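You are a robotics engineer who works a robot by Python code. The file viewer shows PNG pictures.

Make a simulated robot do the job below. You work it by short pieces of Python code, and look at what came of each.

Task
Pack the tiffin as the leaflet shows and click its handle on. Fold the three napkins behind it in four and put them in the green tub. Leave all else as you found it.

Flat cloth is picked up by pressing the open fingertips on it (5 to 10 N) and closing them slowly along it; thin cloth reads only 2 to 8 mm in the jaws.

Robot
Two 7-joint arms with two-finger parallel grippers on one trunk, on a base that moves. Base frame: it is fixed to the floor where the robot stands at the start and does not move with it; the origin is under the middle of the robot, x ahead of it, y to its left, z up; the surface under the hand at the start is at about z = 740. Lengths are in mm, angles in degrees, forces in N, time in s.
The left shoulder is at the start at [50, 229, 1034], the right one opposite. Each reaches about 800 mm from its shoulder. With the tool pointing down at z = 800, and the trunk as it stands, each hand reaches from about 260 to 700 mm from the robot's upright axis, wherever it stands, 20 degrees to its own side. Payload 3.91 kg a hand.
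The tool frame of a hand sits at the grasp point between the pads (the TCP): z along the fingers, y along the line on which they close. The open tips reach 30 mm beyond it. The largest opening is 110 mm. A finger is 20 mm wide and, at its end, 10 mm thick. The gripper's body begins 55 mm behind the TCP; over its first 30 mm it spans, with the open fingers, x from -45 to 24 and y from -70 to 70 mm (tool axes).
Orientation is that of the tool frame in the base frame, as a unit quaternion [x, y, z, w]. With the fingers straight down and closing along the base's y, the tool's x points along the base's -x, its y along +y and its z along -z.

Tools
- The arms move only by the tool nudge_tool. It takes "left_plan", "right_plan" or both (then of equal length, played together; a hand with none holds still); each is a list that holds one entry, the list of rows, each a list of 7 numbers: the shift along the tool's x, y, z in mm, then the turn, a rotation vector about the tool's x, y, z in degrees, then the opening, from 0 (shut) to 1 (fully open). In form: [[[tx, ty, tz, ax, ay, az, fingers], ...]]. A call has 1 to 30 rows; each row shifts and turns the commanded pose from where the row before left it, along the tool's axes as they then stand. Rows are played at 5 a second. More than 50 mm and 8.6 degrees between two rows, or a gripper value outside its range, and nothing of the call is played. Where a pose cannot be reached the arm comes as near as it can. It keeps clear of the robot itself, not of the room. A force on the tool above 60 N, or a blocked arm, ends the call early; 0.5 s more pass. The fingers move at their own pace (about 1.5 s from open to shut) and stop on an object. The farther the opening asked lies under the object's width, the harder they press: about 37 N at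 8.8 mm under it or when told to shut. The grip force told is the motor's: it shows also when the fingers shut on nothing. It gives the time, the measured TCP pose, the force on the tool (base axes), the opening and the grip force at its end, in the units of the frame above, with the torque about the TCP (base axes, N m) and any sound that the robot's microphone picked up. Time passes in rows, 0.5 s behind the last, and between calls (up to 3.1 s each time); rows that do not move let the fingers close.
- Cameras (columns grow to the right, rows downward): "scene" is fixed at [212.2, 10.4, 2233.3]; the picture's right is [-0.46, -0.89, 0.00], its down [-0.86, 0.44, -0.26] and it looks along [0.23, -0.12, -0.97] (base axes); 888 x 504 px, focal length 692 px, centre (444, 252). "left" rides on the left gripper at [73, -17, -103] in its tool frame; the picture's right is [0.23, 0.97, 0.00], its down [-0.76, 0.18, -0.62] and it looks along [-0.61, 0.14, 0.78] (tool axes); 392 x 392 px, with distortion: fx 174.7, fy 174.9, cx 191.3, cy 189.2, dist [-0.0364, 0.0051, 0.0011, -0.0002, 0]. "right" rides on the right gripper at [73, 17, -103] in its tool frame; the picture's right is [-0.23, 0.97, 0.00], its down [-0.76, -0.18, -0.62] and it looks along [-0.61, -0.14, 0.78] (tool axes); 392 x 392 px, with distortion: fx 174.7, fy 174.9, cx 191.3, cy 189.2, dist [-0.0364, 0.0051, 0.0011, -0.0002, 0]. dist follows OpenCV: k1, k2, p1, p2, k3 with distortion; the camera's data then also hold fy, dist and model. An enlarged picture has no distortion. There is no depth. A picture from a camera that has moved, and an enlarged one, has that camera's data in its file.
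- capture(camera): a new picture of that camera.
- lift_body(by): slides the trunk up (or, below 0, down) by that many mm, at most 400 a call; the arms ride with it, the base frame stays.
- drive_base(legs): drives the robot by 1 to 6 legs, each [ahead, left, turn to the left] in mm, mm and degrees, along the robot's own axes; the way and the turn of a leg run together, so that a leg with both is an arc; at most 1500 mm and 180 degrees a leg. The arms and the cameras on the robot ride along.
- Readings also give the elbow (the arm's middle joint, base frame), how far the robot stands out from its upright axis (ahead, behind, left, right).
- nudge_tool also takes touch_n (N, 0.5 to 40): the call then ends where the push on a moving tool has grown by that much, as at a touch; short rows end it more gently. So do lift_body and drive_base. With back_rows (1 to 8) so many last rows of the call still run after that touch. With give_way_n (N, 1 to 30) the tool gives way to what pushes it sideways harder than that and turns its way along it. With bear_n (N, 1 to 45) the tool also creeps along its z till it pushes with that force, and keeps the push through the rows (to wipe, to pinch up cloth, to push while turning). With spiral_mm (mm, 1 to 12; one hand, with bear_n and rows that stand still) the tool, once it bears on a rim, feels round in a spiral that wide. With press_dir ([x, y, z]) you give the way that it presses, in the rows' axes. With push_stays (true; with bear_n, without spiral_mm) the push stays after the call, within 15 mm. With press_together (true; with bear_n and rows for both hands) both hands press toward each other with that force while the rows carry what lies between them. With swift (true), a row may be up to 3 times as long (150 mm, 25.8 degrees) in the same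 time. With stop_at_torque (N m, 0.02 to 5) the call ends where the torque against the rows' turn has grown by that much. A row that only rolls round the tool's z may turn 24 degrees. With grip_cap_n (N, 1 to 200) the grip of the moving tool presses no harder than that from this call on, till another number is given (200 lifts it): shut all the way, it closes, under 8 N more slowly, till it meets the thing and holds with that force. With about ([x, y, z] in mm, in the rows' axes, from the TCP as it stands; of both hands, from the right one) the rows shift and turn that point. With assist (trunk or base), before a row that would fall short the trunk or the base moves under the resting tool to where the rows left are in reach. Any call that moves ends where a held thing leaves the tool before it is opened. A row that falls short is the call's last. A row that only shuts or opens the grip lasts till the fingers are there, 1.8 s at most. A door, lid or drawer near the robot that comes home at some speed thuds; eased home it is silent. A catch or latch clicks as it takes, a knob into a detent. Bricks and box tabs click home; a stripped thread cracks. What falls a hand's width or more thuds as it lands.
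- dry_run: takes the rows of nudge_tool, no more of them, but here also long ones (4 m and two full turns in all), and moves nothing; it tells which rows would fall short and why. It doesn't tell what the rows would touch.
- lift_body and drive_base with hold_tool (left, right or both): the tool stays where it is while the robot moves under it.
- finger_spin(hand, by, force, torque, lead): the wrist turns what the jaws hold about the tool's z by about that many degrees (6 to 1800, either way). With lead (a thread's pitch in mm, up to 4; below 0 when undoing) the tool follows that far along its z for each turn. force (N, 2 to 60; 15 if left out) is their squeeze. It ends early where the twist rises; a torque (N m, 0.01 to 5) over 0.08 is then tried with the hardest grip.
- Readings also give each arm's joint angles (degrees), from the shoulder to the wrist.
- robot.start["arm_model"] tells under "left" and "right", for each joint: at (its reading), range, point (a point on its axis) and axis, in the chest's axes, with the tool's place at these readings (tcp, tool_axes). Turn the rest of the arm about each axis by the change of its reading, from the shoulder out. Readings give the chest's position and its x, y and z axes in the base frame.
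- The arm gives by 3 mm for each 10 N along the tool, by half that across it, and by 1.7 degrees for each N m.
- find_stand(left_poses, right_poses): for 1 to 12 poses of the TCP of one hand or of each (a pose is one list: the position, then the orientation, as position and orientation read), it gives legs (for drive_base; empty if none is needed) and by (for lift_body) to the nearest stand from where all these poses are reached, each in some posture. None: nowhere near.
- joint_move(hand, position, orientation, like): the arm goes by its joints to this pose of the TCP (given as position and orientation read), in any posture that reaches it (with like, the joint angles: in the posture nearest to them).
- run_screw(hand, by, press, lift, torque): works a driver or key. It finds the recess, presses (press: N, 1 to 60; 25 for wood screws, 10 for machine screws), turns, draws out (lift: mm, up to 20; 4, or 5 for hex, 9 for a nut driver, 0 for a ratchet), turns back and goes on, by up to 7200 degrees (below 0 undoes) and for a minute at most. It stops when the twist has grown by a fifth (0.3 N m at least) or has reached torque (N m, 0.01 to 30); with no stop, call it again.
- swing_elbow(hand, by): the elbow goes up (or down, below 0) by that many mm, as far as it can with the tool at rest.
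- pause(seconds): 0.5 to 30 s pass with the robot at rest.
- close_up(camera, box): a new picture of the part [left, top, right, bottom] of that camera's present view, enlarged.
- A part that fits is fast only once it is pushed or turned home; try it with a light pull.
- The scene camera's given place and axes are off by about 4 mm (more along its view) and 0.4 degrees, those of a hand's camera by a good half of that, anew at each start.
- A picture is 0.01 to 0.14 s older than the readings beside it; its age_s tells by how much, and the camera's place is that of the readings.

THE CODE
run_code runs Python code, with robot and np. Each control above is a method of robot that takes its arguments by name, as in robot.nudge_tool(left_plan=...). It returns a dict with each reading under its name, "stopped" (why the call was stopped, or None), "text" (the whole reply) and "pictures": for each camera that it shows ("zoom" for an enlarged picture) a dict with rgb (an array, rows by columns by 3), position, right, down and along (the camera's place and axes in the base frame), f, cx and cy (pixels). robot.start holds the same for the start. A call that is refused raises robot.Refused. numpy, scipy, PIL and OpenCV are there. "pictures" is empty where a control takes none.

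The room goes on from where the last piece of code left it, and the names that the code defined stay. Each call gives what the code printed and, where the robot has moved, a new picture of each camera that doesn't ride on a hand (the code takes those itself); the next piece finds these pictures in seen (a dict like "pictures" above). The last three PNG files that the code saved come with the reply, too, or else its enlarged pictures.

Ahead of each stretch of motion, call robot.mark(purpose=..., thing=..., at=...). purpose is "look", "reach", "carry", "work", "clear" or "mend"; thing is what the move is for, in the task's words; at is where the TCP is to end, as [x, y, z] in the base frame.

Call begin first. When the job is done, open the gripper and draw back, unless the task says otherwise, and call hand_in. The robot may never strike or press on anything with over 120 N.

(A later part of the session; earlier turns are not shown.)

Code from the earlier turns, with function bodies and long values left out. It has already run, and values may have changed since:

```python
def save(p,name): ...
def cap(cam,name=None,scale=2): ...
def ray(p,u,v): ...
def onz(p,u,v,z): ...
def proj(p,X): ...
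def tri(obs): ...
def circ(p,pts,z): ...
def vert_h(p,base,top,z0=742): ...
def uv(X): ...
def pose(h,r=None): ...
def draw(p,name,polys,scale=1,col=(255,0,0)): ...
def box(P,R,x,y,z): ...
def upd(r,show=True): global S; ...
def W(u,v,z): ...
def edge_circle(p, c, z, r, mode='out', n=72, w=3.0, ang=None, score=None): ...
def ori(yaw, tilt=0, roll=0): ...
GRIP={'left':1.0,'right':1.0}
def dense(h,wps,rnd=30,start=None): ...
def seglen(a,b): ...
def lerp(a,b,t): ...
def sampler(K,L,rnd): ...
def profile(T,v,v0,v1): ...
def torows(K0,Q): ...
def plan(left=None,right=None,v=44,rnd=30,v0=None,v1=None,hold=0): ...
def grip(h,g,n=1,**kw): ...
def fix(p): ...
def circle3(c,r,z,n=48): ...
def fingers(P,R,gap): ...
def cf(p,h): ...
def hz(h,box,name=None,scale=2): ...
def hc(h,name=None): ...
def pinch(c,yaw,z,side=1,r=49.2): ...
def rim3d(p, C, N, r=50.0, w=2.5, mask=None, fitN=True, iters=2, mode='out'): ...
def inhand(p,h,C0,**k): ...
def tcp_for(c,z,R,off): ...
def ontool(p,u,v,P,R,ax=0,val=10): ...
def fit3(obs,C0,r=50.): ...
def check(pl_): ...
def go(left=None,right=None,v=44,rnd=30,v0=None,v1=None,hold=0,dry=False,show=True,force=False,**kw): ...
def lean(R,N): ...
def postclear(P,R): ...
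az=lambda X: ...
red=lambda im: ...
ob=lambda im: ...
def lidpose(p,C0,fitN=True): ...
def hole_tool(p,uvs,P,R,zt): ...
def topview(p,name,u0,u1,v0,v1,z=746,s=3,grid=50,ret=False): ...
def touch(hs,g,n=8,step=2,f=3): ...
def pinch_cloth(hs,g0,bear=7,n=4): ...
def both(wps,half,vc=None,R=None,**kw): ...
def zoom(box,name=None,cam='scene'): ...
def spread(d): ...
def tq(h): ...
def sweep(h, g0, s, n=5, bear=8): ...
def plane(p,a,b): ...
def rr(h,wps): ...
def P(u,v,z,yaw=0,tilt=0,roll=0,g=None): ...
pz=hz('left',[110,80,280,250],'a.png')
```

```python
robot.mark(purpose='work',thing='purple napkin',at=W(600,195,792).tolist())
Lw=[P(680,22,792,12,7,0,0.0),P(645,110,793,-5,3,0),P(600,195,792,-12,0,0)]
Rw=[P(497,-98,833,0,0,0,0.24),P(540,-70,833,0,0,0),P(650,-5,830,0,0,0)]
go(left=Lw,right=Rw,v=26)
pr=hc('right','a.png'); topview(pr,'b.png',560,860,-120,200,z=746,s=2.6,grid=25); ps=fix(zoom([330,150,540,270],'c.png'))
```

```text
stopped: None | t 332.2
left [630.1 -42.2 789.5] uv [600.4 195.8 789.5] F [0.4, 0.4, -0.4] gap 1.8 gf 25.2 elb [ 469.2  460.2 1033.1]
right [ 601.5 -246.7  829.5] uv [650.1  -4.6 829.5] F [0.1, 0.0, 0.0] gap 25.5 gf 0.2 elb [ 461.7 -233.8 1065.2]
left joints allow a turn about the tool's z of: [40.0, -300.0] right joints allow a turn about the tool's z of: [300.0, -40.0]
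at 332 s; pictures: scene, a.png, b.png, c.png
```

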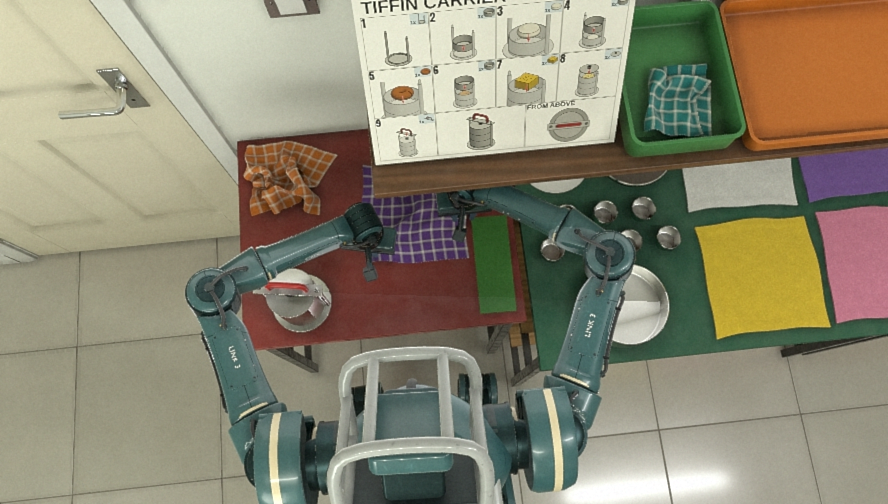

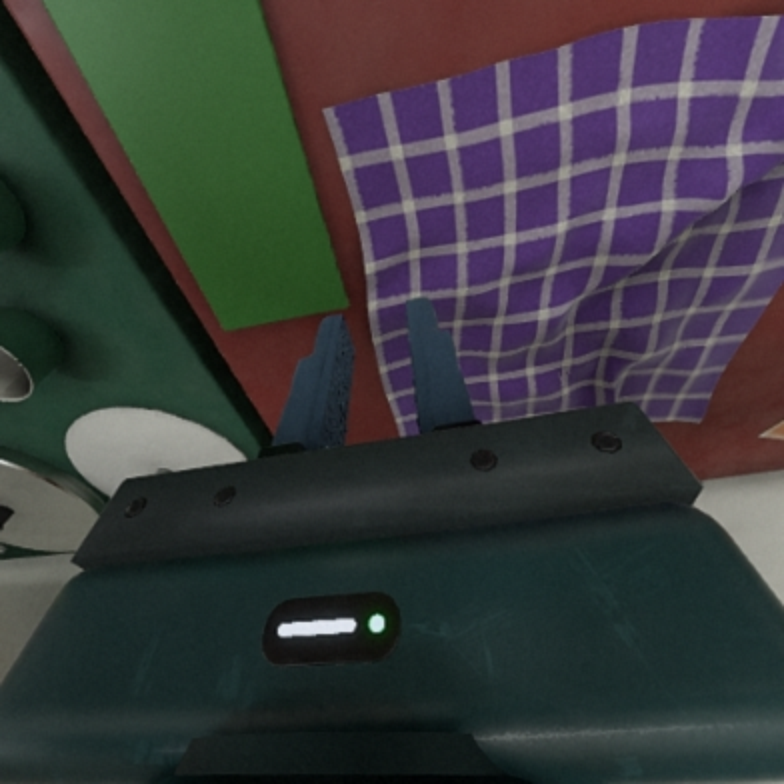

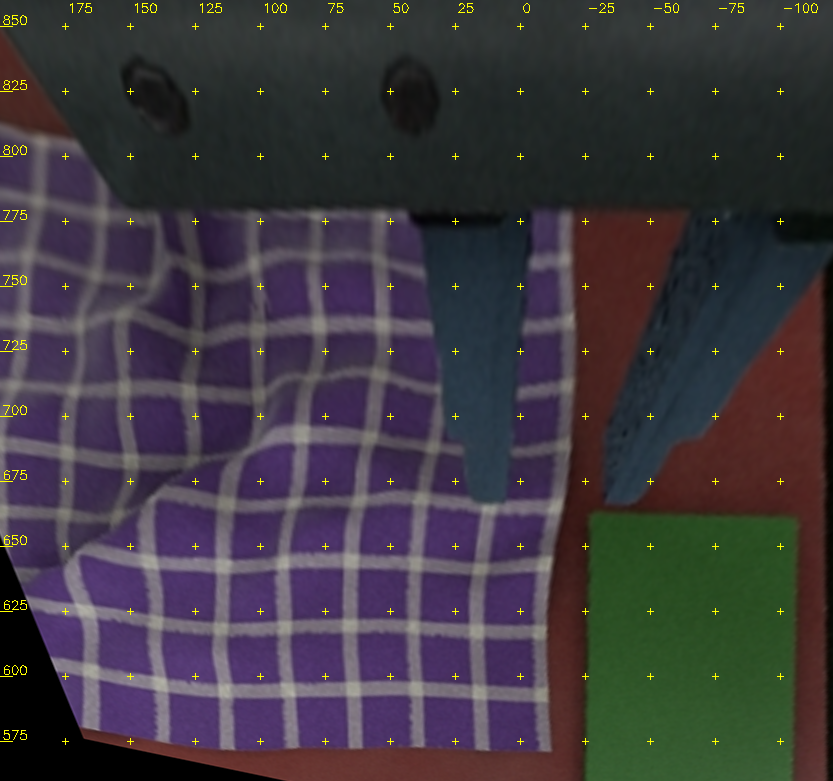

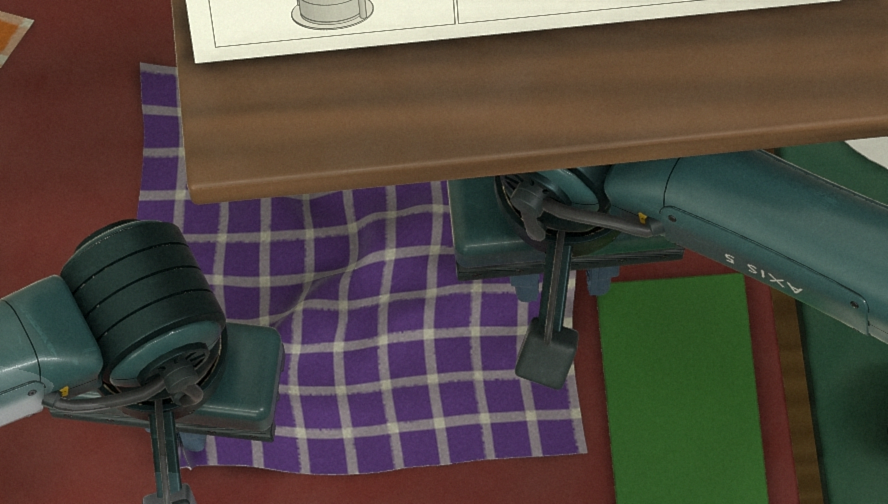

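```python
def sweep(h,g0,s,n=4,bear=7,tail=2):
    rows=[[0,0,0,0,0,0,g0]]*2+[[0,s*g0*55/n,0,0,0,0,max(0.0,g0*(1-(i+1)/n))] for i in range(n)]+[[0,0,0,0,0,0,0.0]]*tail
    r=robot.nudge_tool(**{h+'_plan':[rows]},bear_n=bear);GRIP[h]=0.0
    return upd(r)
robot.mark(purpose='reach',thing='purple napkin',at=W(586,11,776).tolist())
go(right=[P(600,8,806,0,0,0,0.23),P(586,11,784,0,0,0,0.23)],v=28,rnd=15,show=False)
touch('right',0.23,n=8)
sweep('right',0.23,+1)
pr=hz('right',[100,60,300,260],'a.png'); pl=hz('left',[0,40,280,260],'b.png')
```

```text
stopped: stopped in row 6 (right hand): the force on the tool changed by as much as was asked; the commanded pose now lies on the row's line, as far along as the tool got | t 335.4
left [630.1 -42.6 789.4] uv [600.5 195.5 789.4] F [0.0, 0.3, -0.6] gap 1.8 gf 25.3 elb [ 469.2  460.2 1033.1]
right [ 547.8 -209.   776.7] uv [586.2  10.4 776.7] F [0.0, -0.7, 0.6] gap 25.5 gf 0.1 elb [ 453.6 -248.7 1042.2]
right joints allow a turn about the tool's z of: [280.0, -50.0] stopped in row 6 (right hand): the force on the tool changed by as much as was asked; the commanded pose now lies on the row's line, as far along as the tool got
stopped: None | t 337.1
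left [629.8 -42.5 789.7] uv [600.2 195.4 789.7] F [0.1, 0.4, -0.5] gap 1.8 gf 25.5 elb [ 469.2  460.2 1033.1]
right [ 553.2 -197.5  776.7] uv [586.9  23.1 776.7] F [-0.5, -1.9, 8.0] gap 1.2 gf 34.3 elb [ 458.4 -239.4 1041.2]
right joints allow a turn about the tool's z of: [280.0, -60.0]
at 337 s; pictures: scene, a.png, b.png
```

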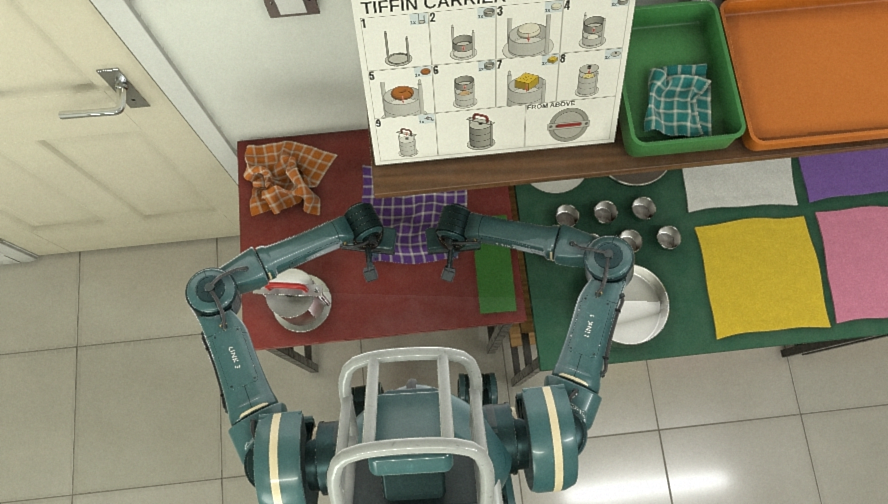

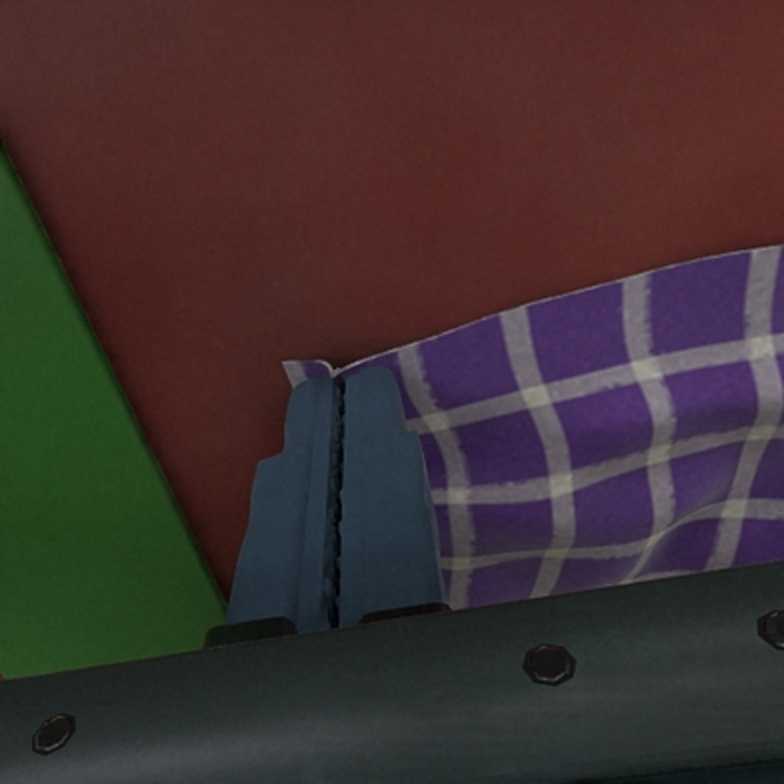

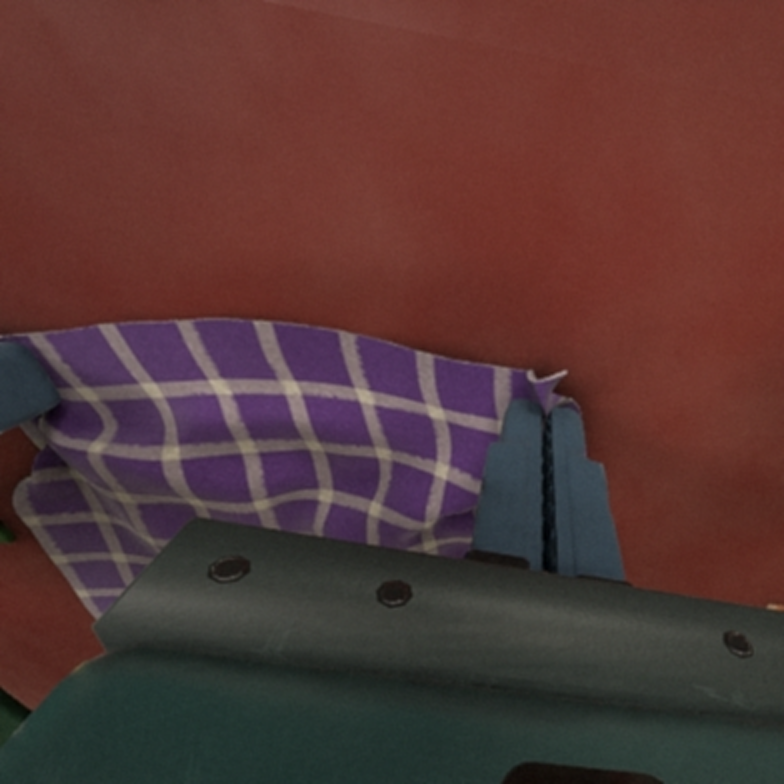

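```python
def two(wps,half,vc,yl=0,yr=0,dl=0,dr=0,**kw):
    L=[P(w[0]+dl,(w[2] if len(w)>2 else vc)+half,w[1],yl,0,0,0.0) for w in wps]
    R=[P(w[0]+dr,(w[2] if len(w)>2 else vc)-half,w[1],yr,0,0,0.0) for w in wps]
    return go(left=L,right=R,**kw)
robot.mark(purpose='work',thing='purple napkin',at=W(425,118,1025).tolist())
two([(582,798,110),(530,830),(425,875)],85,118,yl=-15,dl=4,v=28,rnd=25,show=False)
upd(robot.lift_body(by=150))
pr=hc('right','a.png'); pl=hc('left','b.png'); ps=fix(zoom([320,220,520,370],'c.png'))
```

```text
stopped: None | t 341.7
left [ 474.1   28.2 1024.2] uv [ 429.4  203.  1024.2] F [0.2, -0.1, -0.5] gap 1.8 gf 25.5 elb [ 448.9  502.5 1232.1]
right [ 407.1 -127.  1022.2] uv [ 425.1   34.  1022.2] F [0.4, -0.4, -0.4] gap 1.2 gf 34.6 elb [ 440.4 -264.8 1244.9]
at 343 s; pictures: scene, a.png, b.png, c.png
```

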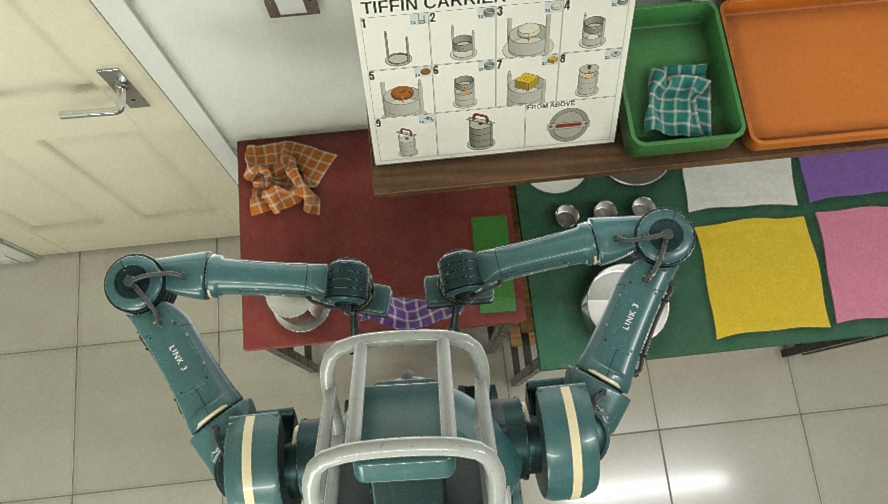

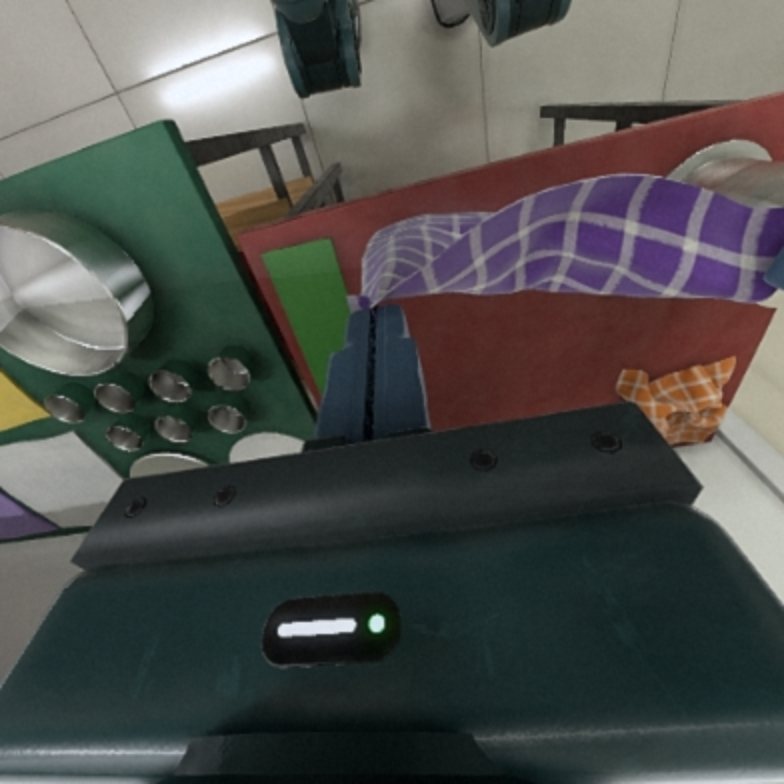

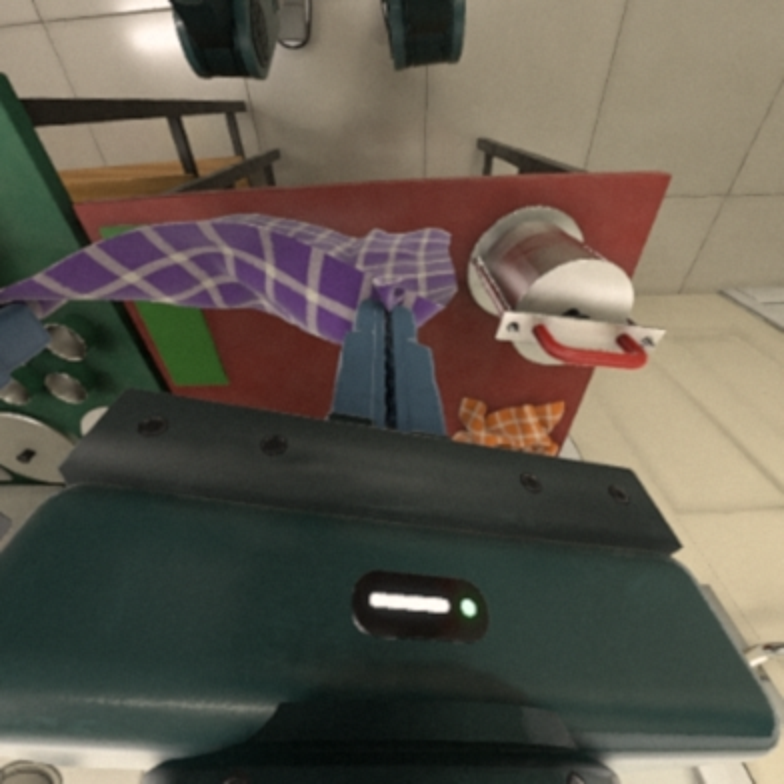

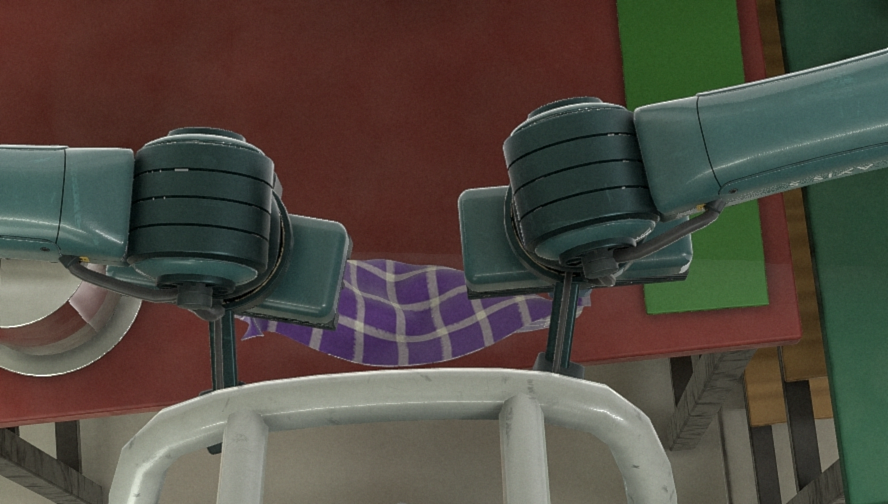

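```python
robot.mark(purpose='work',thing='purple napkin',at=W(528,118,872).tolist())
two([(438,990),(482,937),(528,872)],85,118,yl=-15,dl=4,v=22,rnd=20)
pr=hc('right','a.png'); pl=hc('left','b.png'); ps=fix(zoom([320,220,520,370],'c.png'))
```

```text
stopped: None | t 345.4
left [569.7  -9.6 872.6] uv [532.2 203.6 872.6] F [0.4, 0.2, -0.6] gap 1.6 gf 25.7 elb [ 457.5  481.4 1149.9]
right [ 502.9 -166.8  872.6] uv [528.8  32.8 872.6] F [-0.3, 0.1, -0.3] gap 1.2 gf 34.4 elb [ 457.  -238.9 1165.9]
left joints allow a turn about the tool's z of: [50.0, -310.0] right joints allow a turn about the tool's z of: [280.0, -70.0]
at 345 s; pictures: scene, a.png, b.png, c.png
```

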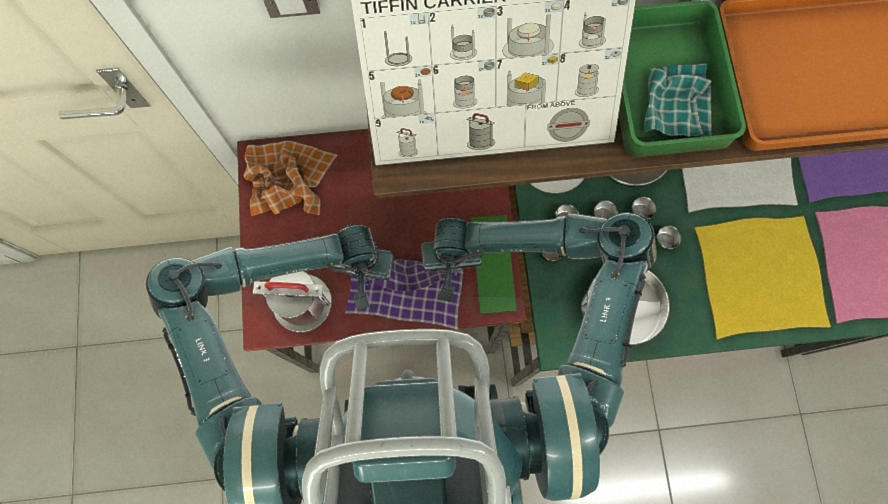

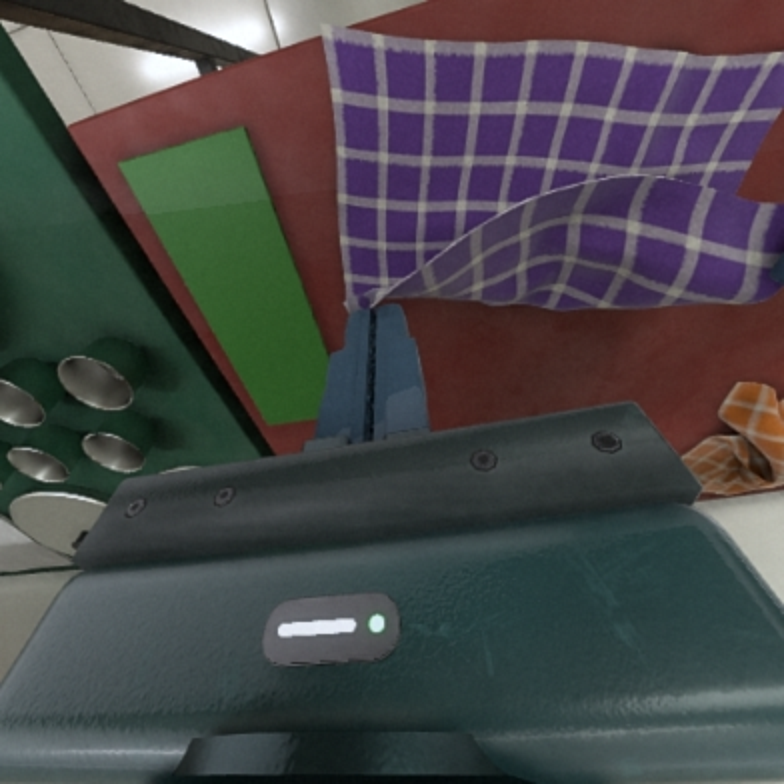

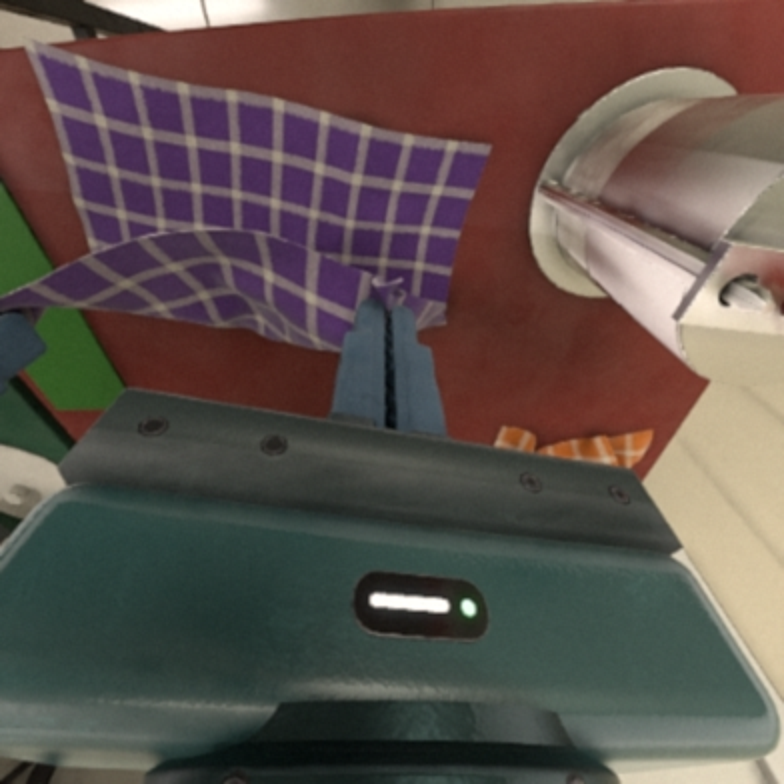

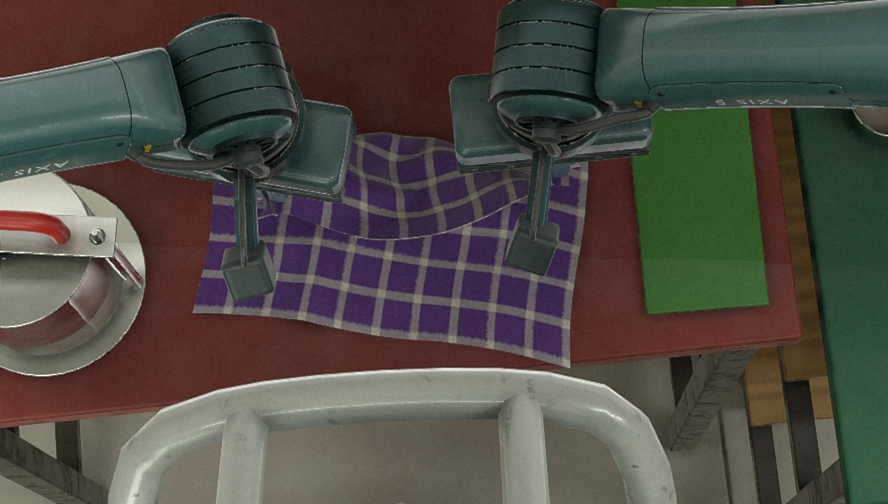

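```python
cR=[uv(onz(pr,323/2,25/2,746)),uv(onz(pl,27/2,42/2,746)),uv(onz(ps,570,367,746))]
cL=[uv(onz(pl,491/2,146/2,746)),uv(onz(ps,192,313,746))]
print(cR,cL)
print('edge',uv(onz(pr,250/2,60/2,744)),uv(onz(pr,400/2,10/2,744)),uv(onz(pl,100/2,40/2,744)),uv(onz(ps,600,362,744)))
topview(pr,'a.png',390,620,-40,290,z=746,s=2.8,grid=25);topview(pl,'b.png',390,620,-40,290,z=746,s=2.8,grid=25)
```

```text
[array([417.6,  30.5, 746. ]), array([422.1,  32.9, 746. ]), array([412.3,  26.6, 746. ])] [array([476.2, 266.4, 746. ]), array([470.3, 266.5, 746. ])]
edge [420.8  -9.3 744. ] [420.6  67.  744. ] [423.3  68.5 744. ] [414.    6.9 744. ]
at 345 s; pictures: a.png, b.png
```

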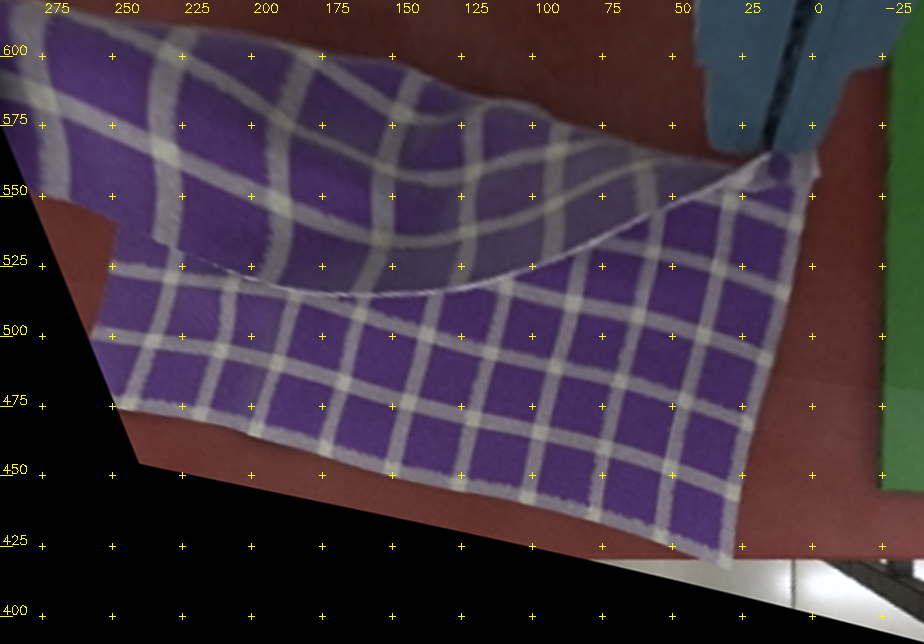

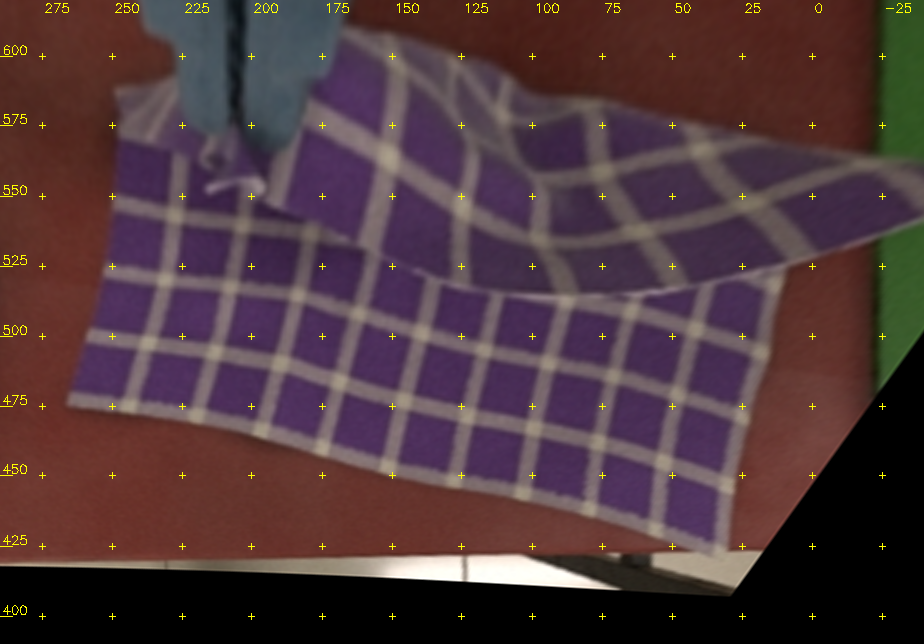

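```python
robot.mark(purpose='mend',thing='purple napkin',at=W(442,110,1012).tolist())
go(left=[P(490,200,932,-15,0,0,0.0),P(444,194,1002,-20)],right=[P(492,30,945,0,0,0,0.0),P(446,26,1022,0)],v=24,rnd=20)
pr=hz('right',[140,50,340,250],'a.png'); pl=hz('left',[60,50,260,250],'b.png'); ps=fix(zoom([320,220,520,370],'c.png'))
```

```text
stopped: None | t 348.0
left [ 483.9   14.2 1002. ] uv [ 443.7  193.6 1002. ] F [-0.1, 0.0, -0.7] gap 1.6 gf 25.4 elb [ 455.3  492.3 1218. ]
right [ 422.6 -142.  1021.7] uv [ 445.1   25.8 1021.7] F [0.5, 0.0, -0.2] gap 1.2 gf 34.3 elb [ 435.3 -273.3 1246.2]
left joints allow a turn about the tool's z of: [60.0, -270.0] right joints allow a turn about the tool's z of: [260.0, -80.0]
at 349 s; pictures: scene, a.png, b.png, c.png
```

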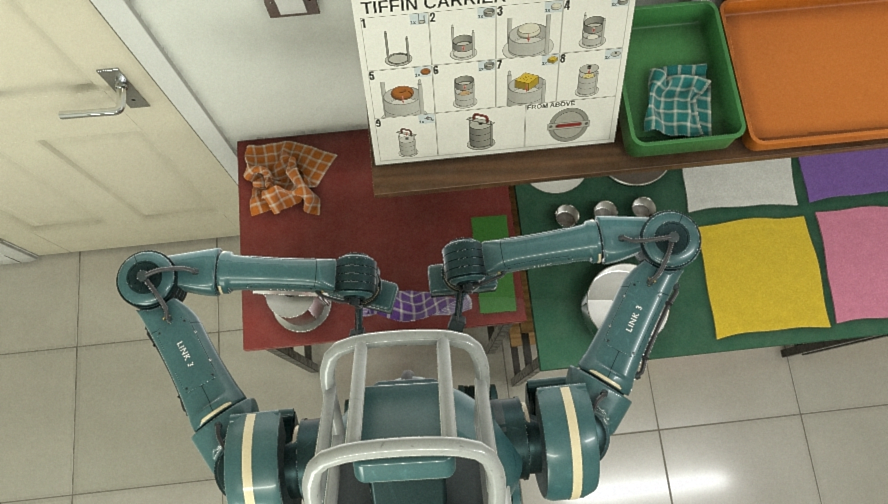

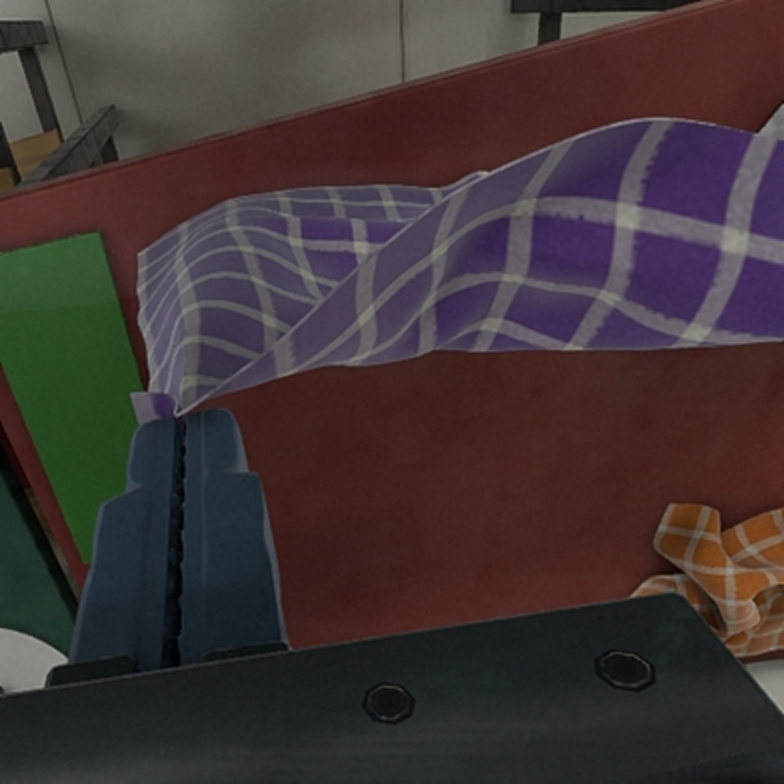

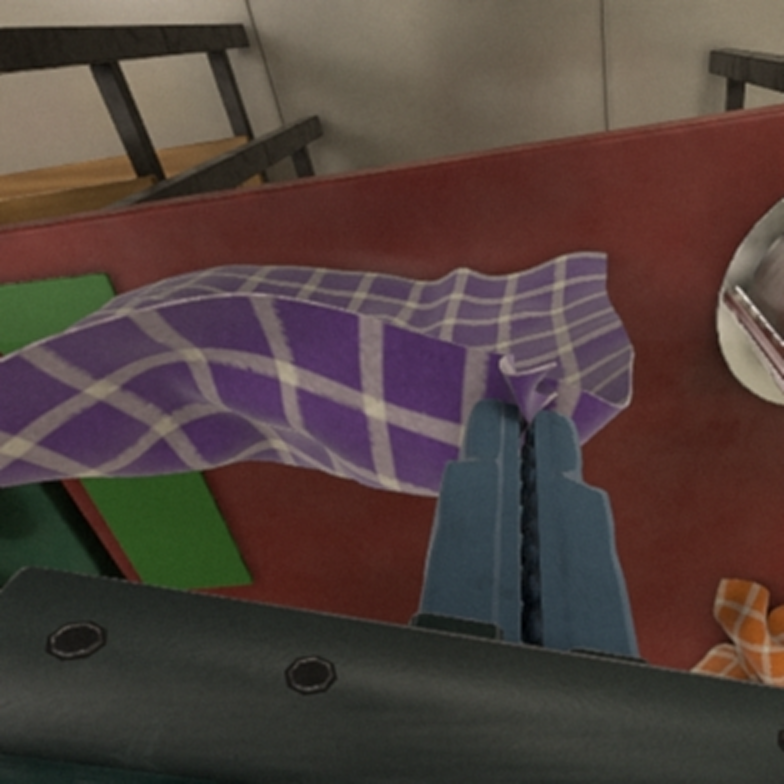

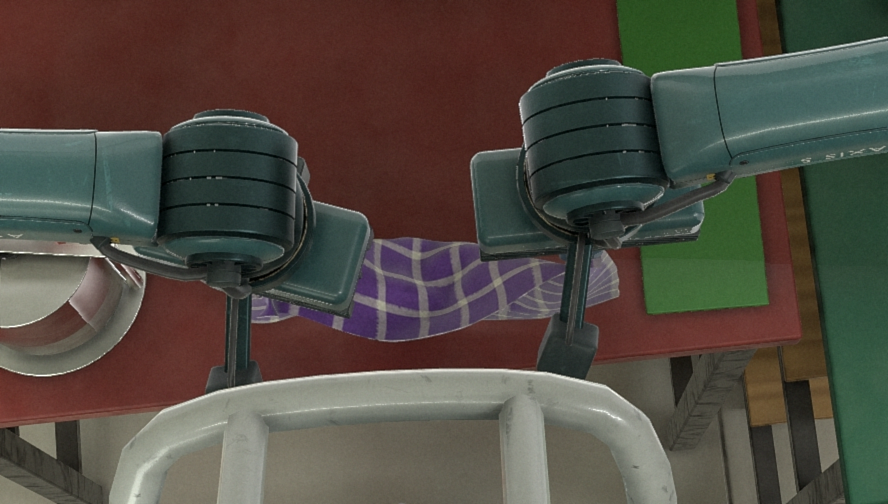

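```python
for obs in ([(pr,138/2,254/2),(ps,620,297)],[(pl,606/2,253/2),(ps,252,322)],[(pl,462/2,268/2),(pr,482/2,172/2)]):
    X,e=tri(obs);print(uv(X),e)
for z in (750,760,770,780): print(z,uv(onz(pr,138/2,254/2,z)),uv(onz(pl,606/2,253/2,z)))
```

```text
[453.8  -7.8 762.8] [2.5, 2.5]
[451.1 227.9 799.8] [5.1, 5.1]
[458.5 165.6 762.6] [1.4, 1.4]
750 [458.9  -8.3 750. ] [465.  237.9 750. ]
760 [456.6  -6.9 760. ] [462.3 236.9 760. ]
770 [454.2  -5.5 770. ] [459.5 236.  770. ]
780 [451.9  -4.1 780. ] [456.8 235.  780. ]
at 349 s; pictures: none, as the robot has not moved
```

```python
robot.mark(purpose='work',thing='purple napkin',at=W(535,108,873).tolist())
go(left=[P(452,191,975,-20,0,0,0.0),P(494,191,926,-20),P(536,191,868,-18)],right=[P(453,23,995,0,0,0,0.0),P(494,23,942,0),P(535,22,878,0)],v=22,rnd=20)
pr=hc('right'); pl=hc('left'); ps=fix(zoom([320,220,520,370],'c.png'))
topview(pr,'a.png',390,620,-40,290,z=746,s=2.8,grid=25);topview(pl,'b.png',390,620,-40,290,z=746,s=2.8,grid=25)
```

```text
stopped: None | t 351.5
left [568.8 -23.2 867.9] uv [536.4 190.6 867.9] F [0.3, 0.1, -0.5] gap 1.8 gf 25.8 elb [ 462.4  469.3 1145.9]
right [ 504.  -179.8  877.2] uv [534.7  21.1 877.2] F [0.2, 0.1, -0.2] gap 1.2 gf 34.7 elb [ 452.2 -250.5 1166. ]
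left joints allow a turn about the tool's z of: [50.0, -320.0] right joints allow a turn about the tool's z of: [280.0, -70.0]
at 351 s; pictures: scene, c.png, a.png, b.png
```

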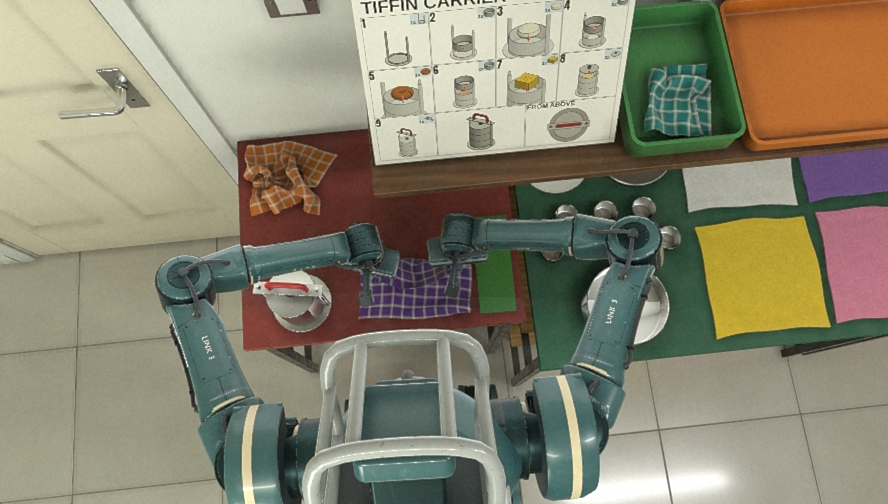

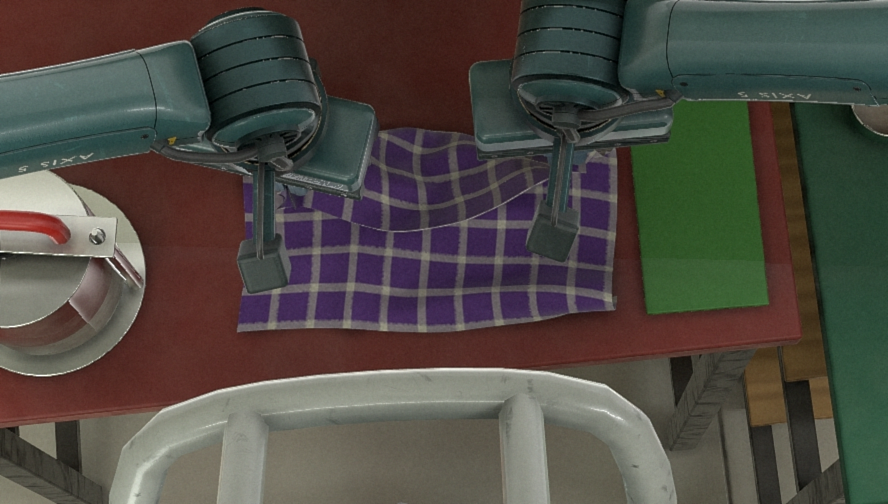

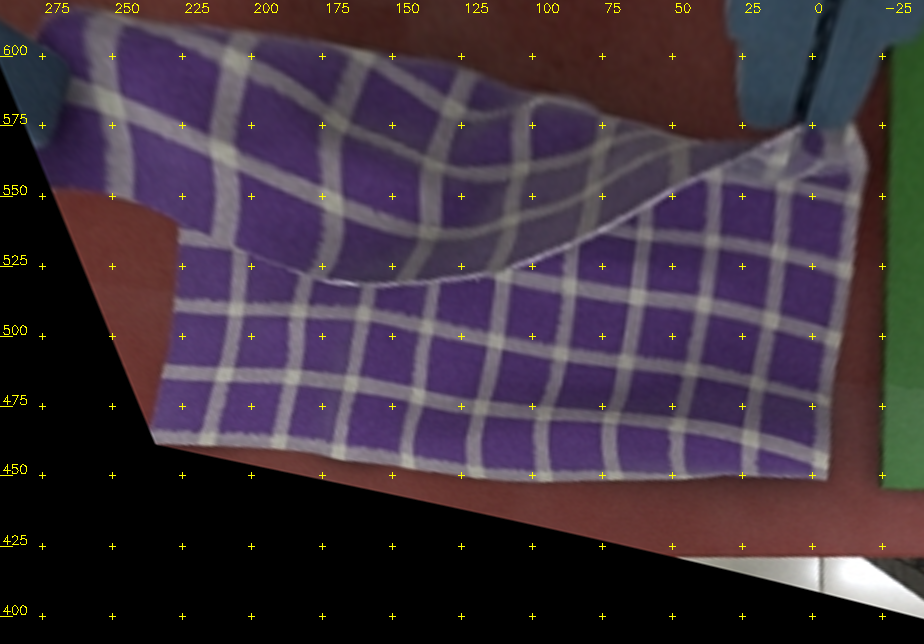

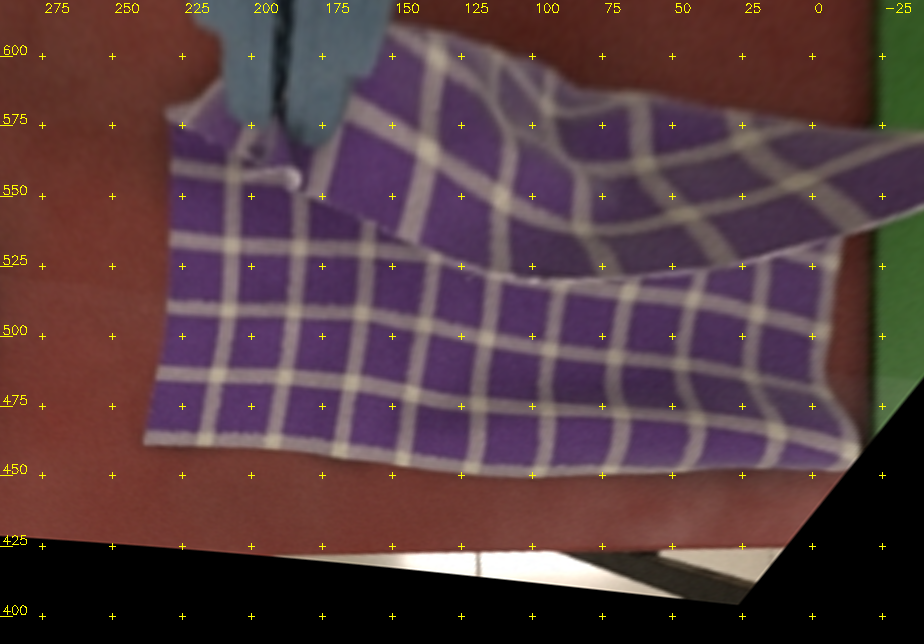

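```python
pr=hz('right',[130,20,230,120],'a.png'); pl=hz('left',[0,20,90,110],'b.png'); ps=fix(zoom([440,280,490,330],'c.png'))
```

```text
at 351 s; pictures: a.png, b.png, c.png
```

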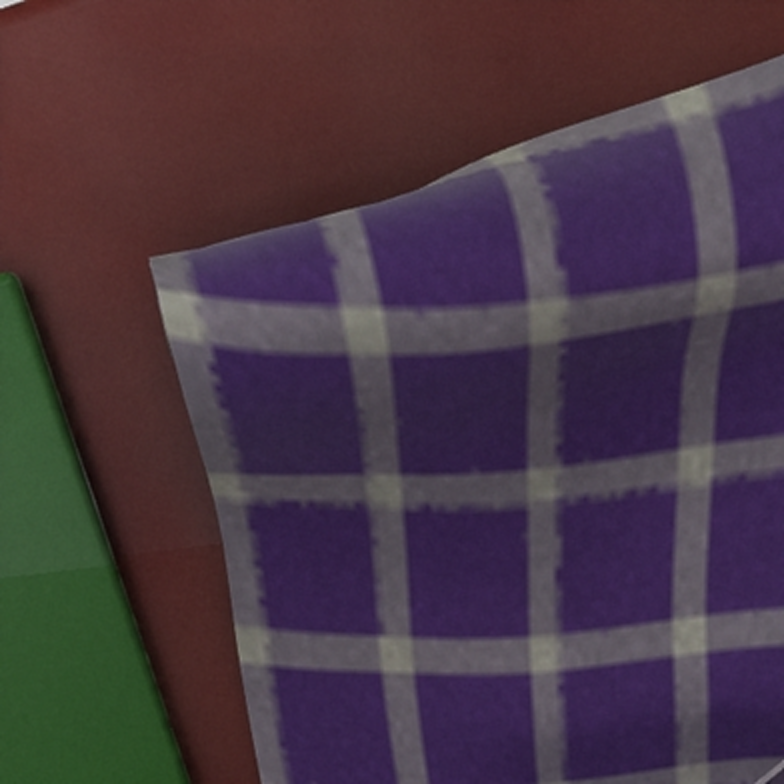

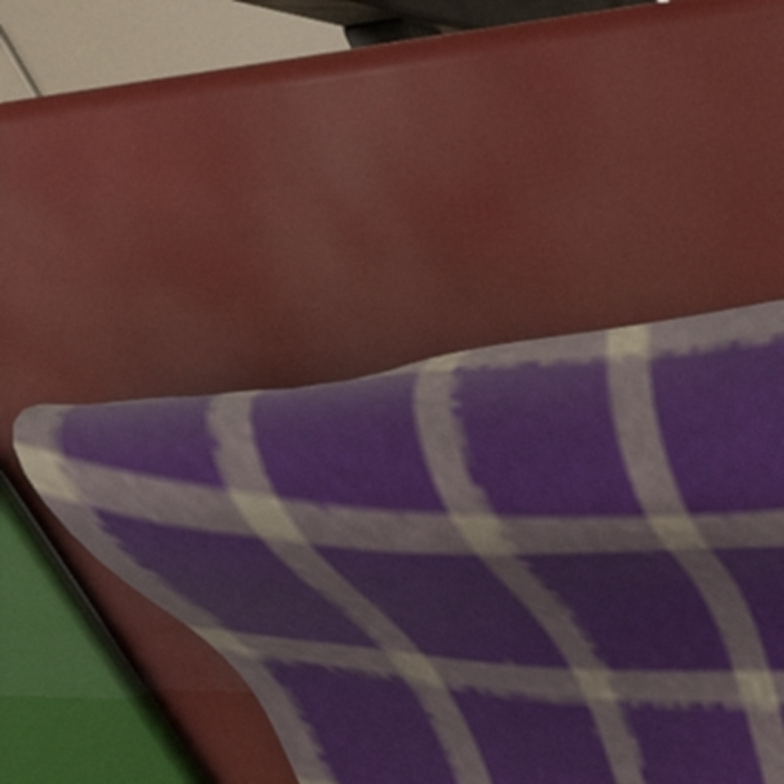

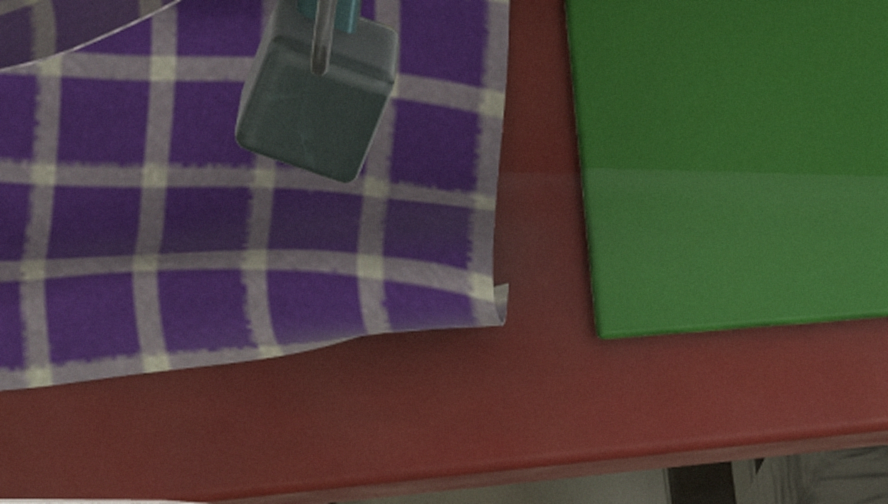

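```python
robot.mark(purpose='work',thing='purple napkin',at=W(578,20,912).tolist())
go(left=[P(556,189,890,-18,5,0,0.0)],right=[P(580,21,912,0,12,0,0.0)],v=14)
pr=hc('right'); pl=hc('left'); ps=fix(zoom([320,220,520,370],'c.png'))
topview(pr,'a.png',390,620,-40,290,z=746,s=2.8,grid=25);topview(pl,'b.png',390,620,-40,290,z=746,s=2.8,grid=25)
```

```text
stopped: None | t 353.2
left [586.1 -31.9 890.2] uv [555.7 189.  890.2] F [0.2, 0.1, -0.6] gap 1.8 gf 25.8 elb [ 461.8  473.4 1157.9]
right [ 545.9 -196.5  912.8] uv [579.8  21.3 912.8] F [0.5, 0.1, -0.6] gap 1.2 gf 34.5 elb [ 452.3 -251.5 1190. ]
left joints allow a turn about the tool's z of: [50.0, -320.0] right joints allow a turn about the tool's z of: [310.0, -70.0]
at 353 s; pictures: scene, c.png, a.png, b.png
```

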